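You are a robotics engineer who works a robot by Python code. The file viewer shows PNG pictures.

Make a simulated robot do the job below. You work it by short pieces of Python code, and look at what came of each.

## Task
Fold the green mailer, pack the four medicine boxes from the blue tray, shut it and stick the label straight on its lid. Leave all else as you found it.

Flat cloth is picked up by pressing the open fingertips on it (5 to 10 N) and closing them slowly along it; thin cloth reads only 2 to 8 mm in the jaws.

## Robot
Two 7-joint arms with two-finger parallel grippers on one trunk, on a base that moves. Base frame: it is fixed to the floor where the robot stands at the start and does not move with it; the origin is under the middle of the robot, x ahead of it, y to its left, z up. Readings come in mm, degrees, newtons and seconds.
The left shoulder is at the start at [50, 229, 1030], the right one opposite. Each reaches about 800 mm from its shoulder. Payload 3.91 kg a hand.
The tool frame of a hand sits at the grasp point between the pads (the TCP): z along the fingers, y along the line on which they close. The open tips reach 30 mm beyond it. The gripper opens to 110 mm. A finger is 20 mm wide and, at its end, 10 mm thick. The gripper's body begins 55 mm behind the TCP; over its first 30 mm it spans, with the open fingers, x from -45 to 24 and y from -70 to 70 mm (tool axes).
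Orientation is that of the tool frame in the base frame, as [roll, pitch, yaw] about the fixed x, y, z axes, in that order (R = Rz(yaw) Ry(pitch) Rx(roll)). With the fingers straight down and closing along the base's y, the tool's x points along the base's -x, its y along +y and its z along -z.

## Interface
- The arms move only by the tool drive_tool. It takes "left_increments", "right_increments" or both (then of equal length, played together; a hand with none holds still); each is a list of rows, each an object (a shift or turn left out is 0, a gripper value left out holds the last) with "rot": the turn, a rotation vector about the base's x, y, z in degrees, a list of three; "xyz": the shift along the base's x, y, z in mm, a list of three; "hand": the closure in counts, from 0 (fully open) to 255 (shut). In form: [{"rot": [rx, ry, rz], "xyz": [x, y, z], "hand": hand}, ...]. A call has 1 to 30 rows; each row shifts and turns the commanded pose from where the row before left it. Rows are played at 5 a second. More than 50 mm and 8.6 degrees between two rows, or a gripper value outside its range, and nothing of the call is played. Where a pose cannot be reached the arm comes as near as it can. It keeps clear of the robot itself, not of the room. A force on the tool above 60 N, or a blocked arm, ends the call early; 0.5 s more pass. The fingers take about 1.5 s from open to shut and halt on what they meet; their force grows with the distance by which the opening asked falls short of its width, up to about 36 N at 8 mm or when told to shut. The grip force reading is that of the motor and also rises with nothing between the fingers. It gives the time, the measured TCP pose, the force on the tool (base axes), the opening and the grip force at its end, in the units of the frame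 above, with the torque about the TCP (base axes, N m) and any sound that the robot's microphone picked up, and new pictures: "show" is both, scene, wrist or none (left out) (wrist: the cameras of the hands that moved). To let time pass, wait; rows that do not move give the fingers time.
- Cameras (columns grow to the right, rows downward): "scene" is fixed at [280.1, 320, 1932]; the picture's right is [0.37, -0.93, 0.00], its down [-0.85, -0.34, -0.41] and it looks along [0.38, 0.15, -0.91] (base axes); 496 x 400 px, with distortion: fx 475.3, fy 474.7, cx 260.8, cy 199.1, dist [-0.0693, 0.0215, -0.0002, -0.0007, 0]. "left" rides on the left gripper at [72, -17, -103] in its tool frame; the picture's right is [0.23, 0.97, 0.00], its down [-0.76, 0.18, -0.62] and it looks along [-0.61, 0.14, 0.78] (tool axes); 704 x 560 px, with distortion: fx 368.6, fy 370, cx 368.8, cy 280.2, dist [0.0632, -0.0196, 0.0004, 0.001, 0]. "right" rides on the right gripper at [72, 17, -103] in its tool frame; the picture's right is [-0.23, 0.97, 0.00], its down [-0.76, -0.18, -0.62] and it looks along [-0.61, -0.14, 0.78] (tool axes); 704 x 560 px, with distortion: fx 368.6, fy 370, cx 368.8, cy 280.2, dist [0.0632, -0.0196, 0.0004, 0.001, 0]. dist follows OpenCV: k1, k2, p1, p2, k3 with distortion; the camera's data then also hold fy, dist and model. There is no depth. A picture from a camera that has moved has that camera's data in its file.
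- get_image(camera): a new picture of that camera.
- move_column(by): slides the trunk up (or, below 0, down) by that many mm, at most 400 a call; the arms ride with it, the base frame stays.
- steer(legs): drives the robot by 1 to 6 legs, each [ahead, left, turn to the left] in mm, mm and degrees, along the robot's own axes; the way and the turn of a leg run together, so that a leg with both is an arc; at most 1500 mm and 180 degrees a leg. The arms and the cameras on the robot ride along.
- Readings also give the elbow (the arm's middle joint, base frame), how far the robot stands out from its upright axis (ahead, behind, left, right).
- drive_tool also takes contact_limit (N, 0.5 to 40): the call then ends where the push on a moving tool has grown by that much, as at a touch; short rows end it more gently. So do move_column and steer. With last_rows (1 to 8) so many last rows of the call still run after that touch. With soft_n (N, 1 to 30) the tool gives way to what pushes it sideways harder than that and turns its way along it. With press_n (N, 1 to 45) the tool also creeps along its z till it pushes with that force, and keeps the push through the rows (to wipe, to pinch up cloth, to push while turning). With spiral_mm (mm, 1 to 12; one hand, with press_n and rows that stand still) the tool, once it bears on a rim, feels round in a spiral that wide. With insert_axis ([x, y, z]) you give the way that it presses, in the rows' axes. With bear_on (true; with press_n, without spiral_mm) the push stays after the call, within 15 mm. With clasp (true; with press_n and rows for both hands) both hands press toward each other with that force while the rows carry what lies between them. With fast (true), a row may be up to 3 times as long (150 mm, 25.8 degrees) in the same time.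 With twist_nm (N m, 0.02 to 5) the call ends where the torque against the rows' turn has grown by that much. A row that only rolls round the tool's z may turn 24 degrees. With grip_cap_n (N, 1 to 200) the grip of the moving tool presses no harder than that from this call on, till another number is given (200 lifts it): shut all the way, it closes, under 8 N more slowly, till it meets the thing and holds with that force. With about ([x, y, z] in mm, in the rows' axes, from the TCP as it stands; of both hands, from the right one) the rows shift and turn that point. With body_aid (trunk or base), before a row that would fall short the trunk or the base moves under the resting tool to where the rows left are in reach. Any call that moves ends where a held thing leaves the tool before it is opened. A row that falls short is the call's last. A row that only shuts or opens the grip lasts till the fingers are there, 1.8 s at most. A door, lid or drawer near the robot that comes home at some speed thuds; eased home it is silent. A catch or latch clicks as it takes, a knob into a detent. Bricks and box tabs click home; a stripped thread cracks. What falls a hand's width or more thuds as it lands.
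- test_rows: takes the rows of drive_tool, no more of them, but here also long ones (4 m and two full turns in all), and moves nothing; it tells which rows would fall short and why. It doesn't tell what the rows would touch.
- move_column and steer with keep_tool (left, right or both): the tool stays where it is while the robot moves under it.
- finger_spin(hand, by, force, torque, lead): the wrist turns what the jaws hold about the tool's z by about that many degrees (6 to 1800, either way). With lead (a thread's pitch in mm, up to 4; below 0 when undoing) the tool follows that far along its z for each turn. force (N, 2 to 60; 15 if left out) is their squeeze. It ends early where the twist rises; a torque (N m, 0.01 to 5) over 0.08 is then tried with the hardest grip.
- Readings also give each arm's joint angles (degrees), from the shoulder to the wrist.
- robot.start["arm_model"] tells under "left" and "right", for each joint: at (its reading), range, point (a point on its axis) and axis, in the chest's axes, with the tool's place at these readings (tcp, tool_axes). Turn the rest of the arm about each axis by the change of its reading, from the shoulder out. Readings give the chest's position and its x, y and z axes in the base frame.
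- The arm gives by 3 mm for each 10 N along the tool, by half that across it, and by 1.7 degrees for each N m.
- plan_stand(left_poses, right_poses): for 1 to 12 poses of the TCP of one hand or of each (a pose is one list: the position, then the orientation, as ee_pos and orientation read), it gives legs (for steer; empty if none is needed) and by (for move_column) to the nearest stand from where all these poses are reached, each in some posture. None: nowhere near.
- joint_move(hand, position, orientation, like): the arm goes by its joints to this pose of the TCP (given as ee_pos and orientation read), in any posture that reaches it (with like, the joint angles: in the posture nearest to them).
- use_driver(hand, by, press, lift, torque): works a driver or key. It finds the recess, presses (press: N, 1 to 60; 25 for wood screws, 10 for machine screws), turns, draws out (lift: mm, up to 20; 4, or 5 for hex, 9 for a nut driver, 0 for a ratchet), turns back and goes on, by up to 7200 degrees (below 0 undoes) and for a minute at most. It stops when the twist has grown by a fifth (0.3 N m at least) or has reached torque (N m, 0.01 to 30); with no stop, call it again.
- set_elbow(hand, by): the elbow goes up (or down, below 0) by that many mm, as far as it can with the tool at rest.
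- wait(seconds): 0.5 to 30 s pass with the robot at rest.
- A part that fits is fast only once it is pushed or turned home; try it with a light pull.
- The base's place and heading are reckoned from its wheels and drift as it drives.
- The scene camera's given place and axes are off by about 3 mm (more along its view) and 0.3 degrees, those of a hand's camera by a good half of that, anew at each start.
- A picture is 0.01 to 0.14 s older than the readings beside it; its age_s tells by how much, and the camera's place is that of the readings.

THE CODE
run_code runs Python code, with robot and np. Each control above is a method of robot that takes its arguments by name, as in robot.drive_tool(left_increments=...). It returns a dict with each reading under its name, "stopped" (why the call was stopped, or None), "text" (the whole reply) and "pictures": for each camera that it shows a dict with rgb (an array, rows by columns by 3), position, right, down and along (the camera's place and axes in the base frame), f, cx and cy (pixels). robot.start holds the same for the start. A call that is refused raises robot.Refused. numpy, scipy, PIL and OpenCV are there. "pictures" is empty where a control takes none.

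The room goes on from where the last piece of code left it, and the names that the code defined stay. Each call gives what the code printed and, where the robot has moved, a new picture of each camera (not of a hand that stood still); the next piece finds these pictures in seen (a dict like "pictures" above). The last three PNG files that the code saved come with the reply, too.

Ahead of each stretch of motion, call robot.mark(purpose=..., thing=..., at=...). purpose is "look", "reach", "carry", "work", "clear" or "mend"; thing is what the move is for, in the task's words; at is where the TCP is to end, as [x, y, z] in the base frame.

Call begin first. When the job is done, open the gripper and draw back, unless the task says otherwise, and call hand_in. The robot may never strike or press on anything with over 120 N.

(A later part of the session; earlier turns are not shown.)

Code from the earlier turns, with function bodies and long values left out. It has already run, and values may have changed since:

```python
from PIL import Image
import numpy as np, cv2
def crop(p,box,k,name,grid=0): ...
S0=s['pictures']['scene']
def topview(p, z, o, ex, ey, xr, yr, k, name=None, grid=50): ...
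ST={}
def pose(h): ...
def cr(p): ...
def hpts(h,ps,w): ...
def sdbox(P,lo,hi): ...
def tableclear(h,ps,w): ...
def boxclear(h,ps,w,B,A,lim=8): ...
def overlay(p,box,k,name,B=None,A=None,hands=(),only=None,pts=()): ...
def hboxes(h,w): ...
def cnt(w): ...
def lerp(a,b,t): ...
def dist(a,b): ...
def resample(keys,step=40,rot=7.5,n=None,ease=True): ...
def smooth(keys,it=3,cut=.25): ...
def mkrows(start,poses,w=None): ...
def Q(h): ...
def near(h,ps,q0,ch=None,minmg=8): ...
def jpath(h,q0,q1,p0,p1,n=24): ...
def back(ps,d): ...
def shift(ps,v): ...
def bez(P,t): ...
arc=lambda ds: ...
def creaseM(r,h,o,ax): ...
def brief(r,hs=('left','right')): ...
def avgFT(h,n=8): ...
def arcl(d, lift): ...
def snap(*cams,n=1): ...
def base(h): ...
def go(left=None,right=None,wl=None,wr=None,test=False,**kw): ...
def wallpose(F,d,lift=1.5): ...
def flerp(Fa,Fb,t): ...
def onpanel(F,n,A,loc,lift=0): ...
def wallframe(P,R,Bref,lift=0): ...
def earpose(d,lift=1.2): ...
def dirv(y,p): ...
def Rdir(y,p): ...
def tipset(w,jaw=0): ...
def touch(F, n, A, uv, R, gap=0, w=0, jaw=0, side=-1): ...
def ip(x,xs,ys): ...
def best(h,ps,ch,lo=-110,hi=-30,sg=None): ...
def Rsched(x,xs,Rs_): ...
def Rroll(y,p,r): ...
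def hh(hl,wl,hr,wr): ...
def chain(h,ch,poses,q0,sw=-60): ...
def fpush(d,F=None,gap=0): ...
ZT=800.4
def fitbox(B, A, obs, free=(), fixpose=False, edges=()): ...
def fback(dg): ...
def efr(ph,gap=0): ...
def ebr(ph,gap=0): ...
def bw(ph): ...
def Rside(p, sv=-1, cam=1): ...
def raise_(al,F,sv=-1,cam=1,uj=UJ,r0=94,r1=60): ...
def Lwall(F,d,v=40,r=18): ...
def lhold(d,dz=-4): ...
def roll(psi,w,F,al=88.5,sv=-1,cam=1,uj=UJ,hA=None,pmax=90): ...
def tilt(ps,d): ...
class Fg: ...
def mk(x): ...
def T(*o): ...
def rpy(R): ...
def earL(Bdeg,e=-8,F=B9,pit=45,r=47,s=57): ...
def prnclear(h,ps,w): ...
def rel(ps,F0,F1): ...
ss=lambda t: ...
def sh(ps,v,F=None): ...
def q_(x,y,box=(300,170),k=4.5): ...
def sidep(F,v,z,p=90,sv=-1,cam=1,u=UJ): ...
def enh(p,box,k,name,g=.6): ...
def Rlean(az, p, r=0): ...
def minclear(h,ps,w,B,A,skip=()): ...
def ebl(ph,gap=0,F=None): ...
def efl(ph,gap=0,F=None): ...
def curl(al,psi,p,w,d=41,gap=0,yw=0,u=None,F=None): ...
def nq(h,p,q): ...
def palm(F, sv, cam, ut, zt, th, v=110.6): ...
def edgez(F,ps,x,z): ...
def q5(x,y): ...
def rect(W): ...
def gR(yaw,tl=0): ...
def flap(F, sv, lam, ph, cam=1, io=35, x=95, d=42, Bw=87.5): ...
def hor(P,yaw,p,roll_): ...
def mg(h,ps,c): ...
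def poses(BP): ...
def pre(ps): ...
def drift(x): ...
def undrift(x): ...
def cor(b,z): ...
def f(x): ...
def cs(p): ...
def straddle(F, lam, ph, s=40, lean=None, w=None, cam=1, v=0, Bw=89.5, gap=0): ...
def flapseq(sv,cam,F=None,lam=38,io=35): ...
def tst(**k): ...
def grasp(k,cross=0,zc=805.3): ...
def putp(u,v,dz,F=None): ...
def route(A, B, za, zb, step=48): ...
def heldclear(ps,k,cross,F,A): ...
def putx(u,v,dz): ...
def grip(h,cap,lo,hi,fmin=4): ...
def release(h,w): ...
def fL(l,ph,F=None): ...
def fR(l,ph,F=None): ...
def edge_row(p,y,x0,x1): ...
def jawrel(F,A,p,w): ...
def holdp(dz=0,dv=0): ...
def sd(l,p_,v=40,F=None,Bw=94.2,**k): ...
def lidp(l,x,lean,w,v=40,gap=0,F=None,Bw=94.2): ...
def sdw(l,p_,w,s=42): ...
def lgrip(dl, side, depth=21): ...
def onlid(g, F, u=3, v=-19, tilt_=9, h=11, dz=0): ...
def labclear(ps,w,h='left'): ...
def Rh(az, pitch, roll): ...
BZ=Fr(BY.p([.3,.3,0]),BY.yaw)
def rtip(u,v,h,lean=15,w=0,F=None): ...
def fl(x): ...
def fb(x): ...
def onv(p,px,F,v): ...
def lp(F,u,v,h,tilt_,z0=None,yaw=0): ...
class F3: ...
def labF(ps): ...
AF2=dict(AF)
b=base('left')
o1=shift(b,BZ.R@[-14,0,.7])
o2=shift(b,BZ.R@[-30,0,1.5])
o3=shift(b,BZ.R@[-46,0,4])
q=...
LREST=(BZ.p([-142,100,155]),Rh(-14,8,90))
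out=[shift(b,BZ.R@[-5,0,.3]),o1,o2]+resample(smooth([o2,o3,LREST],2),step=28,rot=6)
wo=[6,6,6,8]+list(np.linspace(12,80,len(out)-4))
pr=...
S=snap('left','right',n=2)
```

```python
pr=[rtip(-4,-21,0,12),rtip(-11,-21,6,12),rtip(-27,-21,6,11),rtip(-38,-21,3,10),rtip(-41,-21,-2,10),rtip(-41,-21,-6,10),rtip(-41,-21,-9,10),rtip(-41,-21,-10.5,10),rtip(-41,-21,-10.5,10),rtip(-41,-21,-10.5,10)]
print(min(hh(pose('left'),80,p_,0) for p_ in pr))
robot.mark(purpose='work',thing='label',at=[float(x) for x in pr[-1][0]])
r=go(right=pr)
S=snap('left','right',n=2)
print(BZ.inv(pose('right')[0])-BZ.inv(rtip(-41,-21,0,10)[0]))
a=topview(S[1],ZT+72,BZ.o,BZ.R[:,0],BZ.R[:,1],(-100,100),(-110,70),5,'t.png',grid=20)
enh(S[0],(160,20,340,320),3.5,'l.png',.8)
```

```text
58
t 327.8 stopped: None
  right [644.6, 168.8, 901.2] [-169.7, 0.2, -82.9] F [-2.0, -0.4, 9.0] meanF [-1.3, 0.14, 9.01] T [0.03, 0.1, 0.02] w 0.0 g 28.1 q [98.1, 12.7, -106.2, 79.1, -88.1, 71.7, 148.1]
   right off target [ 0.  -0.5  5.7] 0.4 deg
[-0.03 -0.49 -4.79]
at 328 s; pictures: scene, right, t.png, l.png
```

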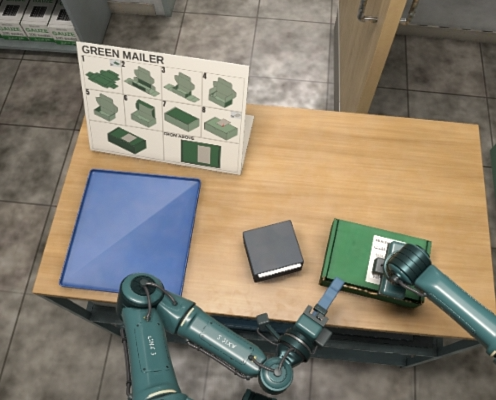

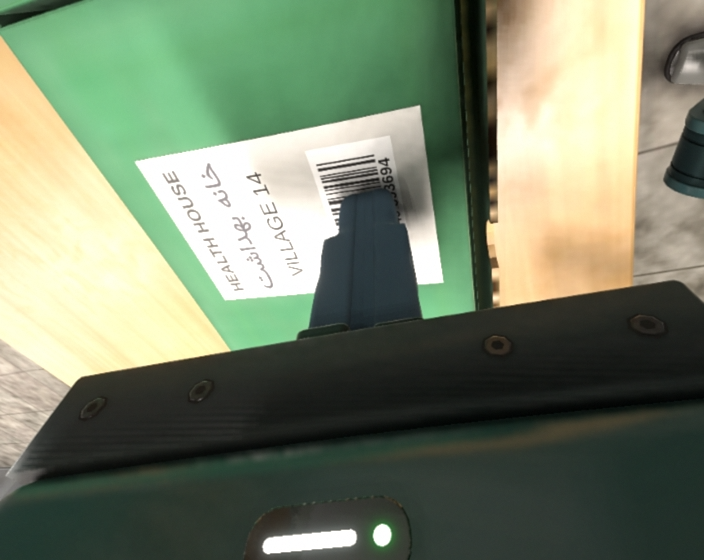

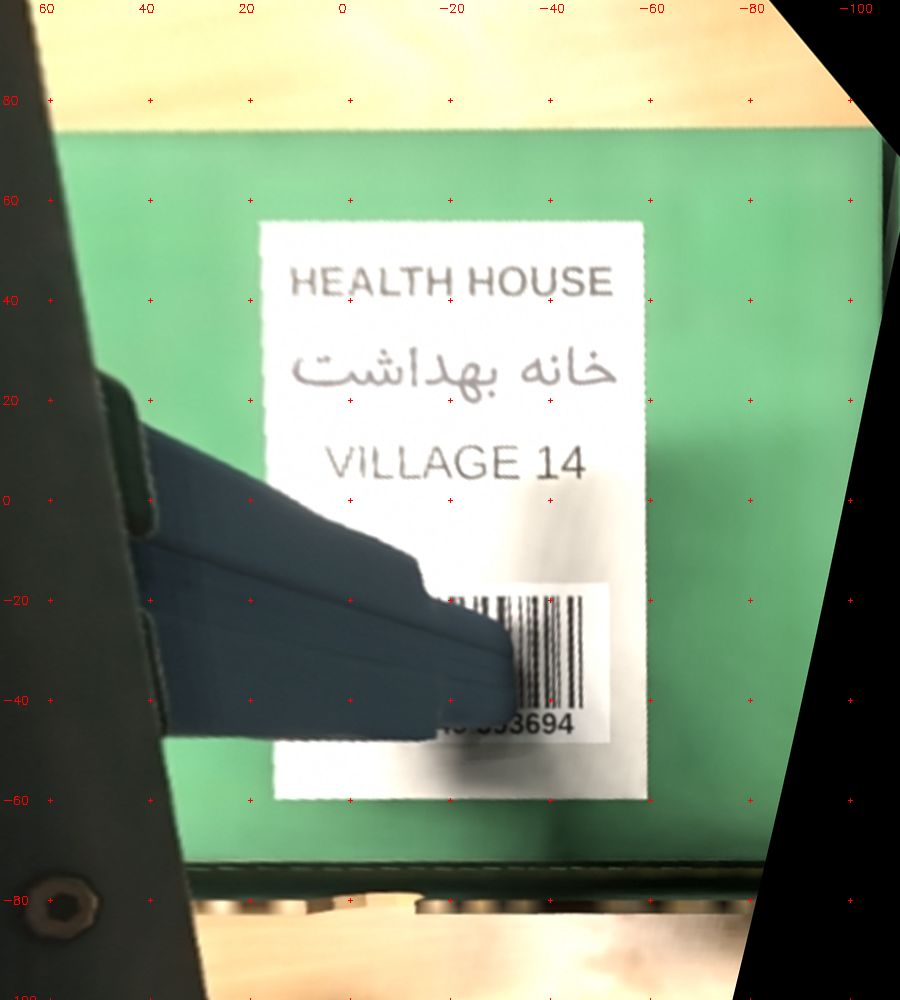

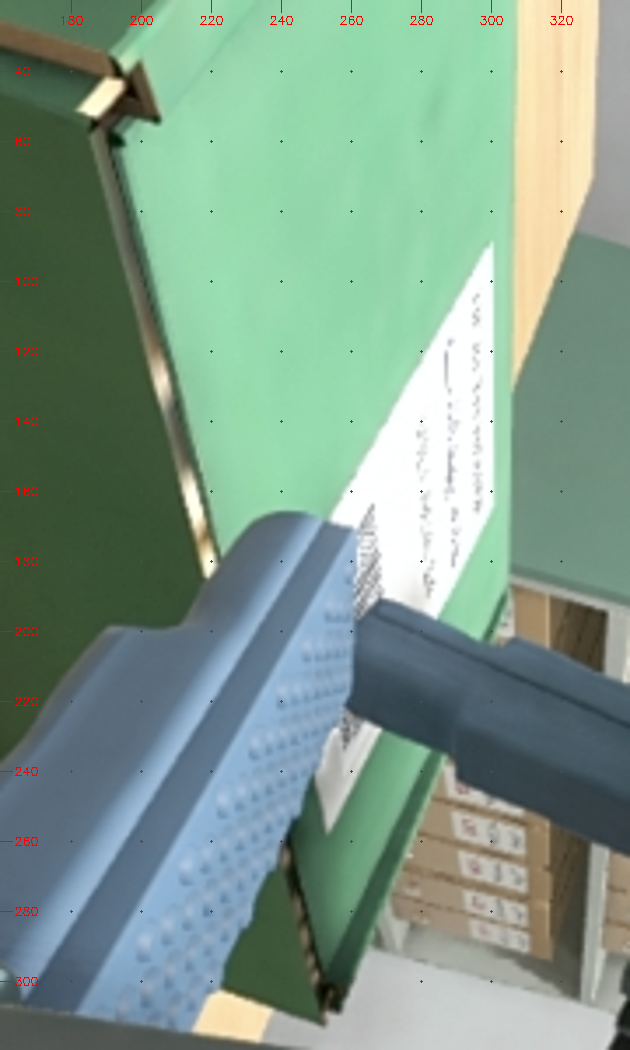

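```python
pr=[rtip(-41,-21,-3,10),rtip(-36,-21,4,10),rtip(-22,-21,6,10),rtip(-10,-21,4,10),rtip(-6,-21,-1,10),rtip(-6,-21,-5,10),rtip(-6,-21,-8,10),rtip(-6,-21,-9.7,10),rtip(-6,-21,-9.7,10),rtip(-6,-21,-9.7,10)]
robot.mark(purpose='work',thing='label',at=[float(x) for x in pr[-1][0]])
r=go(right=pr)
print(BZ.inv(pose('right')[0])-BZ.inv(rtip(-6,-21,0,10)[0]))
b=base('right')
RREST=(BZ.p([-95,-120,215]),rtip(0,0,0,10)[1])
pr=resample(smooth([b,shift(b,[0,0,60]),RREST],2),step=35,rot=6)
q=Q('right')
for p_ in pr:
    q,t=nq('right',p_,q);print(p_[0].round(),q.round(),t,hh(pose('left'),110,p_,110))
go(right=pr,test=True)
```

```text
t 329.9 stopped: None
  right [679.4, 171.5, 902.3] [-169.7, 0.0, -82.9] F [-0.8, -2.5, 8.1] meanF [0.04, -2.31, 7.67] T [-0.06, 0.04, 0.02] w 0.0 g 28.0 q [96.3, 8.5, -105.2, 67.5, -86.6, 72.8, 140.7]
   right off target [ 0.1 -2.   6. ] 0.3 deg
[-0.16 -2.05 -3.69]
[679. 174. 913.] [  97.    9. -104.   68.  -86.   74.  141.]  70
[676. 168. 944.] [ 100.   10. -103.   70.  -84.   77.  141.]  80
[662. 149. 966.] [ 103.   15. -103.   76.  -83.   78.  142.]  87
[646. 126. 982.] [ 106.   20. -103.   83.  -82.   79.  143.]  102
[628. 101. 995.] [ 109.   25. -103.   89.  -81.   80.  144.]  124
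[ 611.   77. 1009.] [ 112.   31. -104.   95.  -80.   80.  144.]  149
[ 602.   64. 1015.] [ 113.   33. -104.   98.  -79.   81.  144.]  163
7 rows; every row is in reach
at 330 s; pictures: scene, right
```

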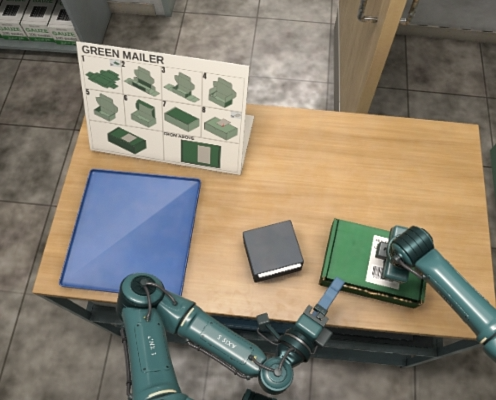

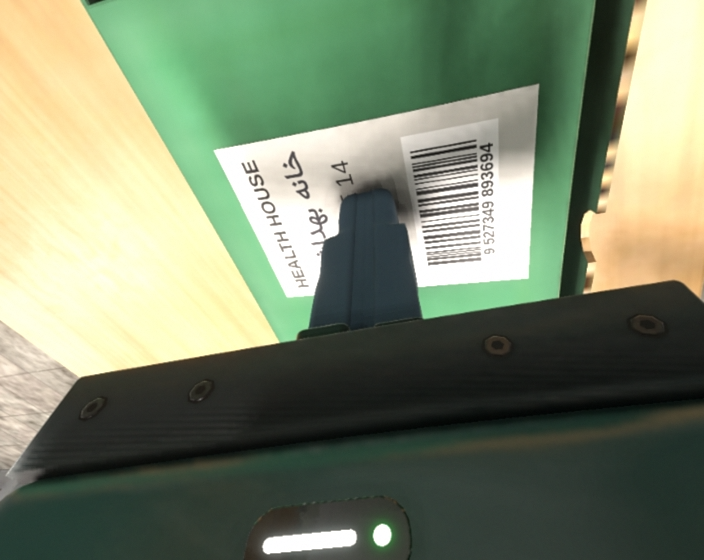

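```python
robot.mark(purpose='clear',thing='green mailer',at=[float(x) for x in RREST[0]])
r=go(right=pr,wr=[0,0,20,40,60,80,80])
robot.wait(seconds=2)
S=snap('scene','left','right',n=4)
a=topview(S[0],ZT+73,BZ.o,BZ.R[:,0],BZ.R[:,1],(-120,110),(-140,140),4,'t.png',grid=20)
enh(S[1],(140,0,340,320),3.2,'l.png',.8)
a=topview(S[2],ZT+72,BZ.o,BZ.R[:,0],BZ.R[:,1],(-120,110),(-140,140),4,'t2.png',grid=20)
```

```text
t 331.7 stopped: None
  right [602.1, 64.0, 1018.2] [-170.1, -0.1, -82.8] F [-0.3, 0.9, 0.6] meanF None T [0.01, 0.01, 0.01] w 79.2 g 0.1 q [110.6, 33.7, -100.2, 97.5, -81.0, 83.6, 144.2]
   right off target [-0.2 -0.4  2.8] 0.2 deg
at 334 s; pictures: scene, right, t.png, l.png, t2.png
```

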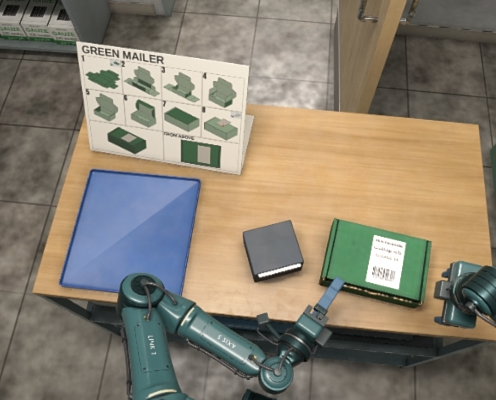

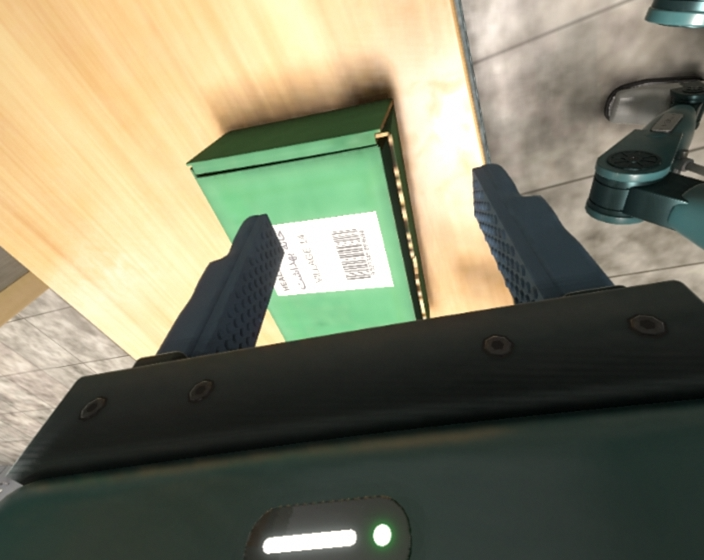

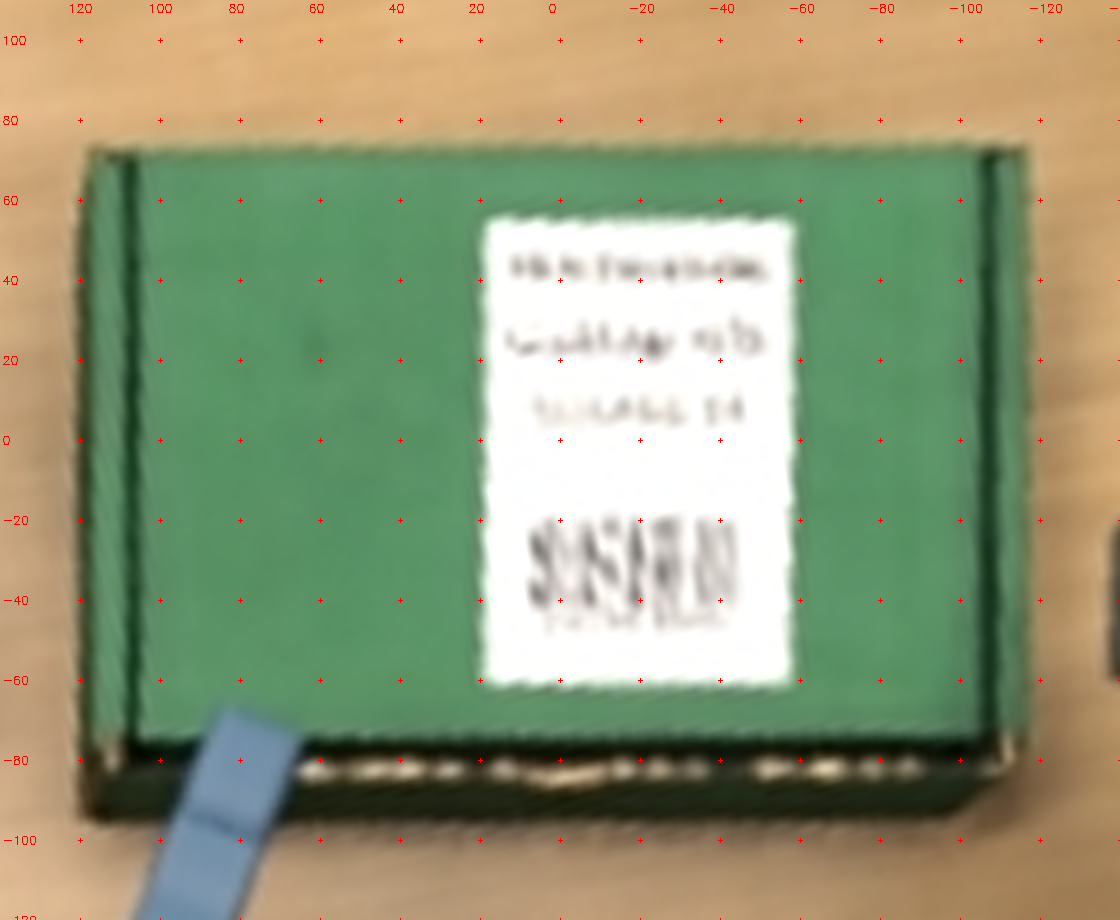

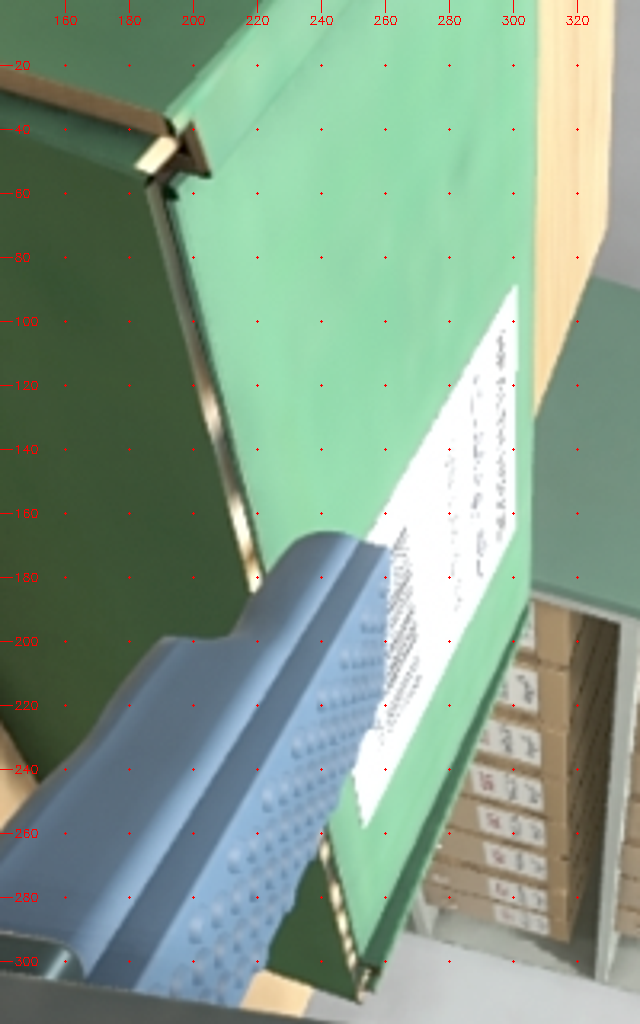

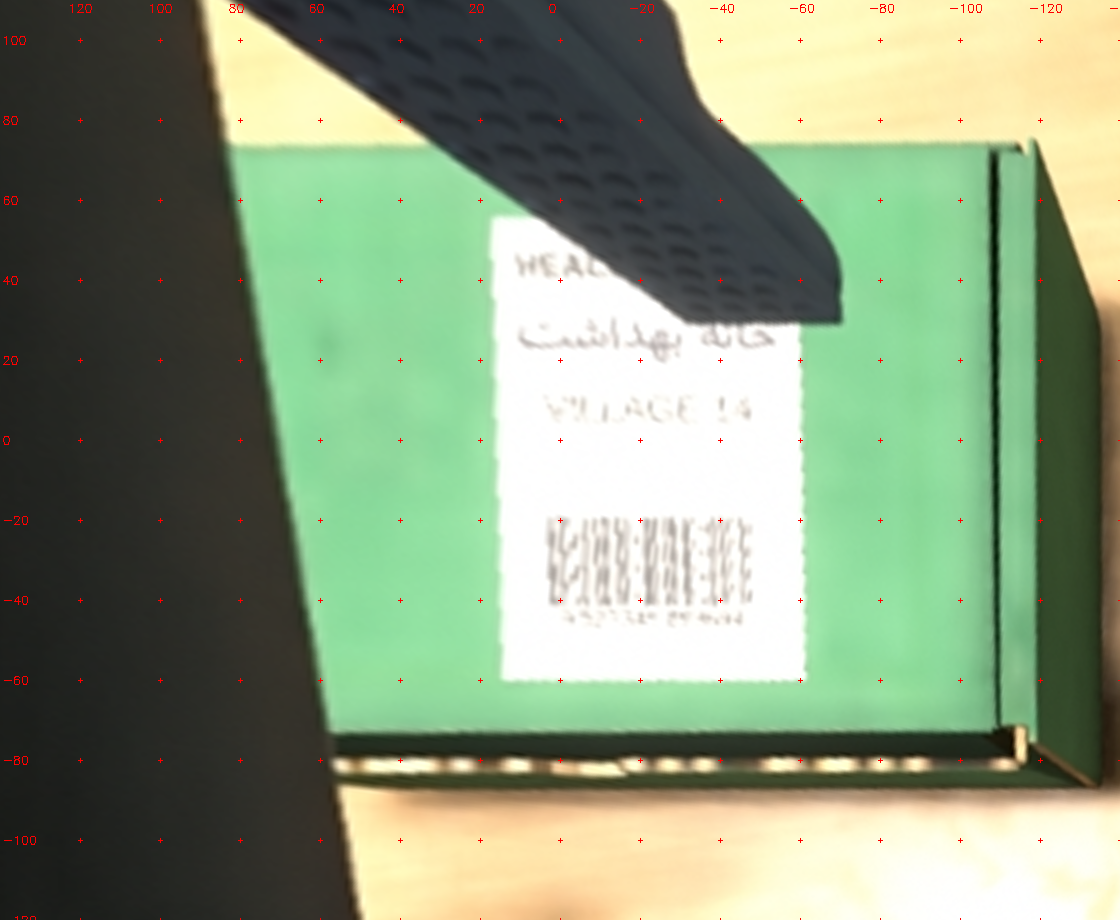

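```python
s0=robot.start['pictures']['scene']['rgb'] if 'scene' in robot.start.get('pictures',{}) else S0['rgb']
both=np.concatenate([s0,S[0]['rgb']],1);Image.fromarray(both).resize((1488,600),Image.BICUBIC).save('c.png')
print(minclear('left',pose('left'),80,BZ,AF2),minclear('right',pose('right'),80,BZ,AF2))
for pos,az in (((-135,140,215),-30),((-140,130,205),-35),((-125,120,220),-25)):
    P_=(BZ.p(pos),Rh(az,4,90));print(P_[0].round(),nq('left',P_,Q('left')),minclear('left',P_,80,BZ,AF2),round(prnclear('left',P_,80)),tst(left=[lerp(pose('left'),P_,.5),P_]))
```

```text
(44, 'f-/F') (99, '')
[ 531.  318. 1015.] (array([ 61.9,  43.8, -97.3, 140.2, -25.7, -85.1,   0.4]), 'NONE') (96, 'f-/oL') 96 left hand would fall short: row 1, 2 (row 1: joint 4 at its end (1 is at the shoulder); short by 7.0 mm and 1.0 degrees; the last pose is in reach with the trunk moved by 50.0 mm; with body_aid the robot looks for a place from which the rows are in reach)
[ 527.  307. 1005.] (array([ 61.9,  43.8, -97.3, 140.2, -25.7, -85.1,   0.4]), 'NONE') (87, 'f-/F') 94 left hand would fall short: row 2 (row 2: joint 4 at its end (1 is at the shoulder); short by 29.0 mm and 10.0 degrees; the last pose is in reach with the trunk moved by 50.0 mm; with body_aid the robot looks for a place from which the rows are in reach)
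[ 543.  299. 1020.] (array([ 61.9,  43.8, -97.3, 140.2, -25.7, -85.1,   0.4]), 'NONE') (96, 'f-/oL') 103 left hand would fall short: row 2 (row 2: joint 4 at its end (1 is at the shoulder); short by 22.0 mm and 4.0 degrees; the last pose is in reach with the trunk moved by 50.0 mm; with body_aid the robot looks for a place from which the rows are in reach)
at 334 s; pictures: scene, c.png
```

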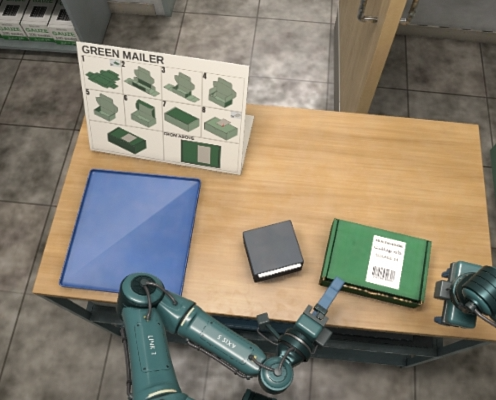

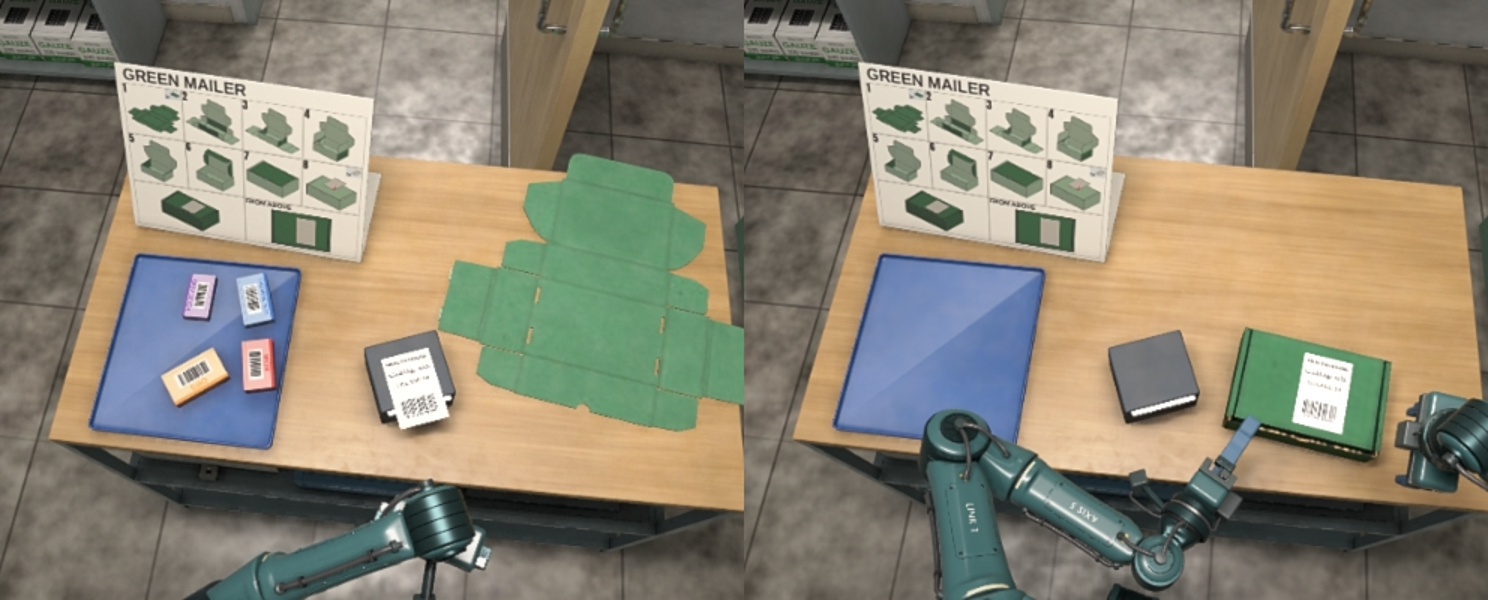

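```python
P_=(np.array([535.,295.,1025.]),Rh(-10,-10,90))
pl=resample([base('left'),P_],step=30,rot=6)
print(minclear('left',P_,80,BZ,AF2),round(prnclear('left',P_,80)),hh(P_,80,pose('right'),80))
if go(left=pl,test=True):
    robot.mark(purpose='clear',thing='green mailer',at=[float(x) for x in P_[0]])
    r=go(left=pl)
    S=snap('scene',n=4);crop(S['rgb'],(230,200,470,340),4.5,'s.png',grid=20)
```

```text
(99, '') 109 176
5 rows; every row is in reach
t 335.2 stopped: None
  left [535.9, 296.5, 1023.3] [80.0, 0.0, 80.1] F [0.8, -0.4, 0.6] meanF None T [0.02, 0.01, 0.0] w 79.6 g 0.1 q [63.1, 45.0, -96.3, 141.0, -41.7, -88.8, 1.0]
   left off target [ 0.9  1.5 -1.7] 0.1 deg
at 335 s; pictures: scene, left, s.png
```

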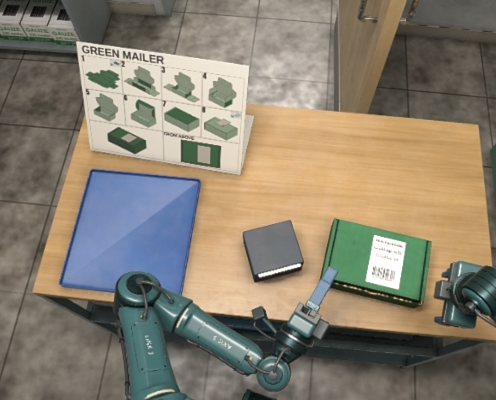

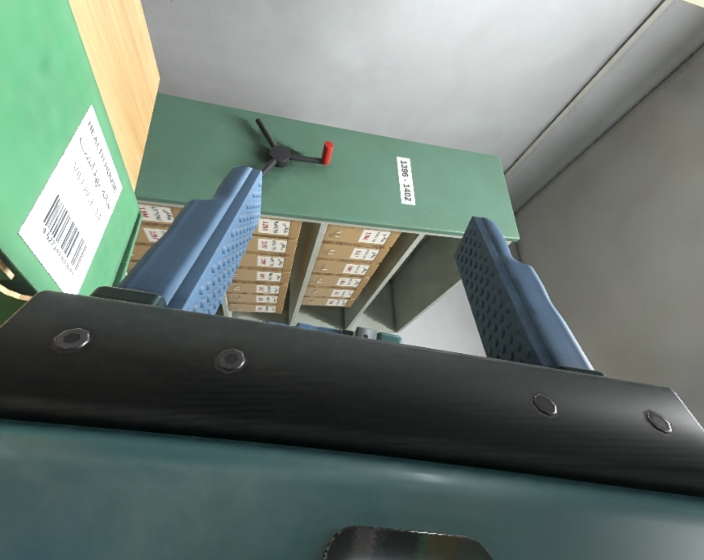

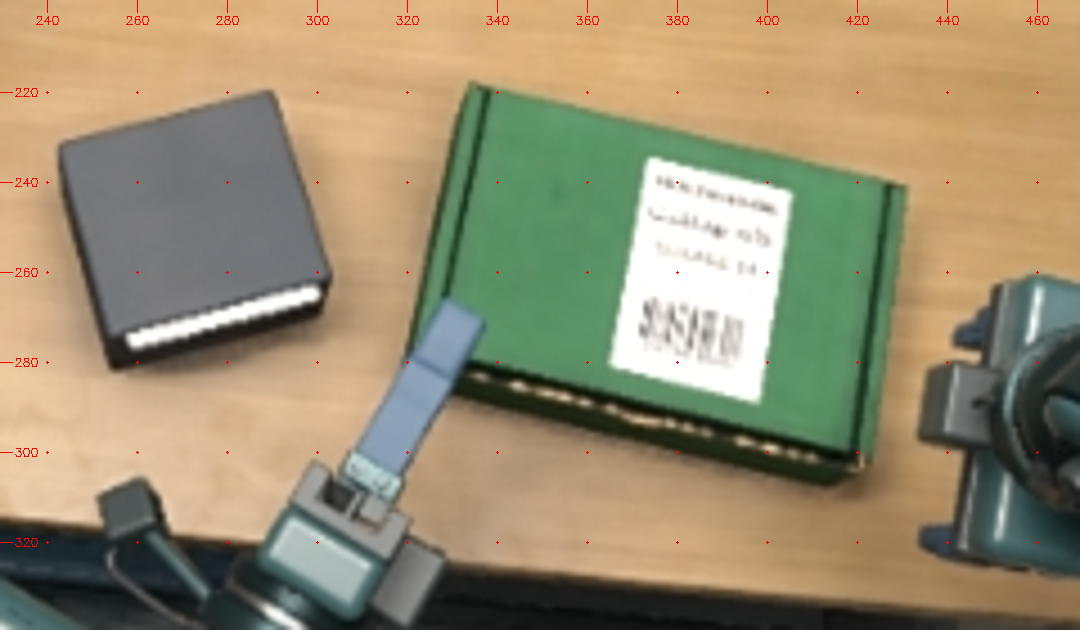

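Request:
hand_in()

```text
Handed in.
```

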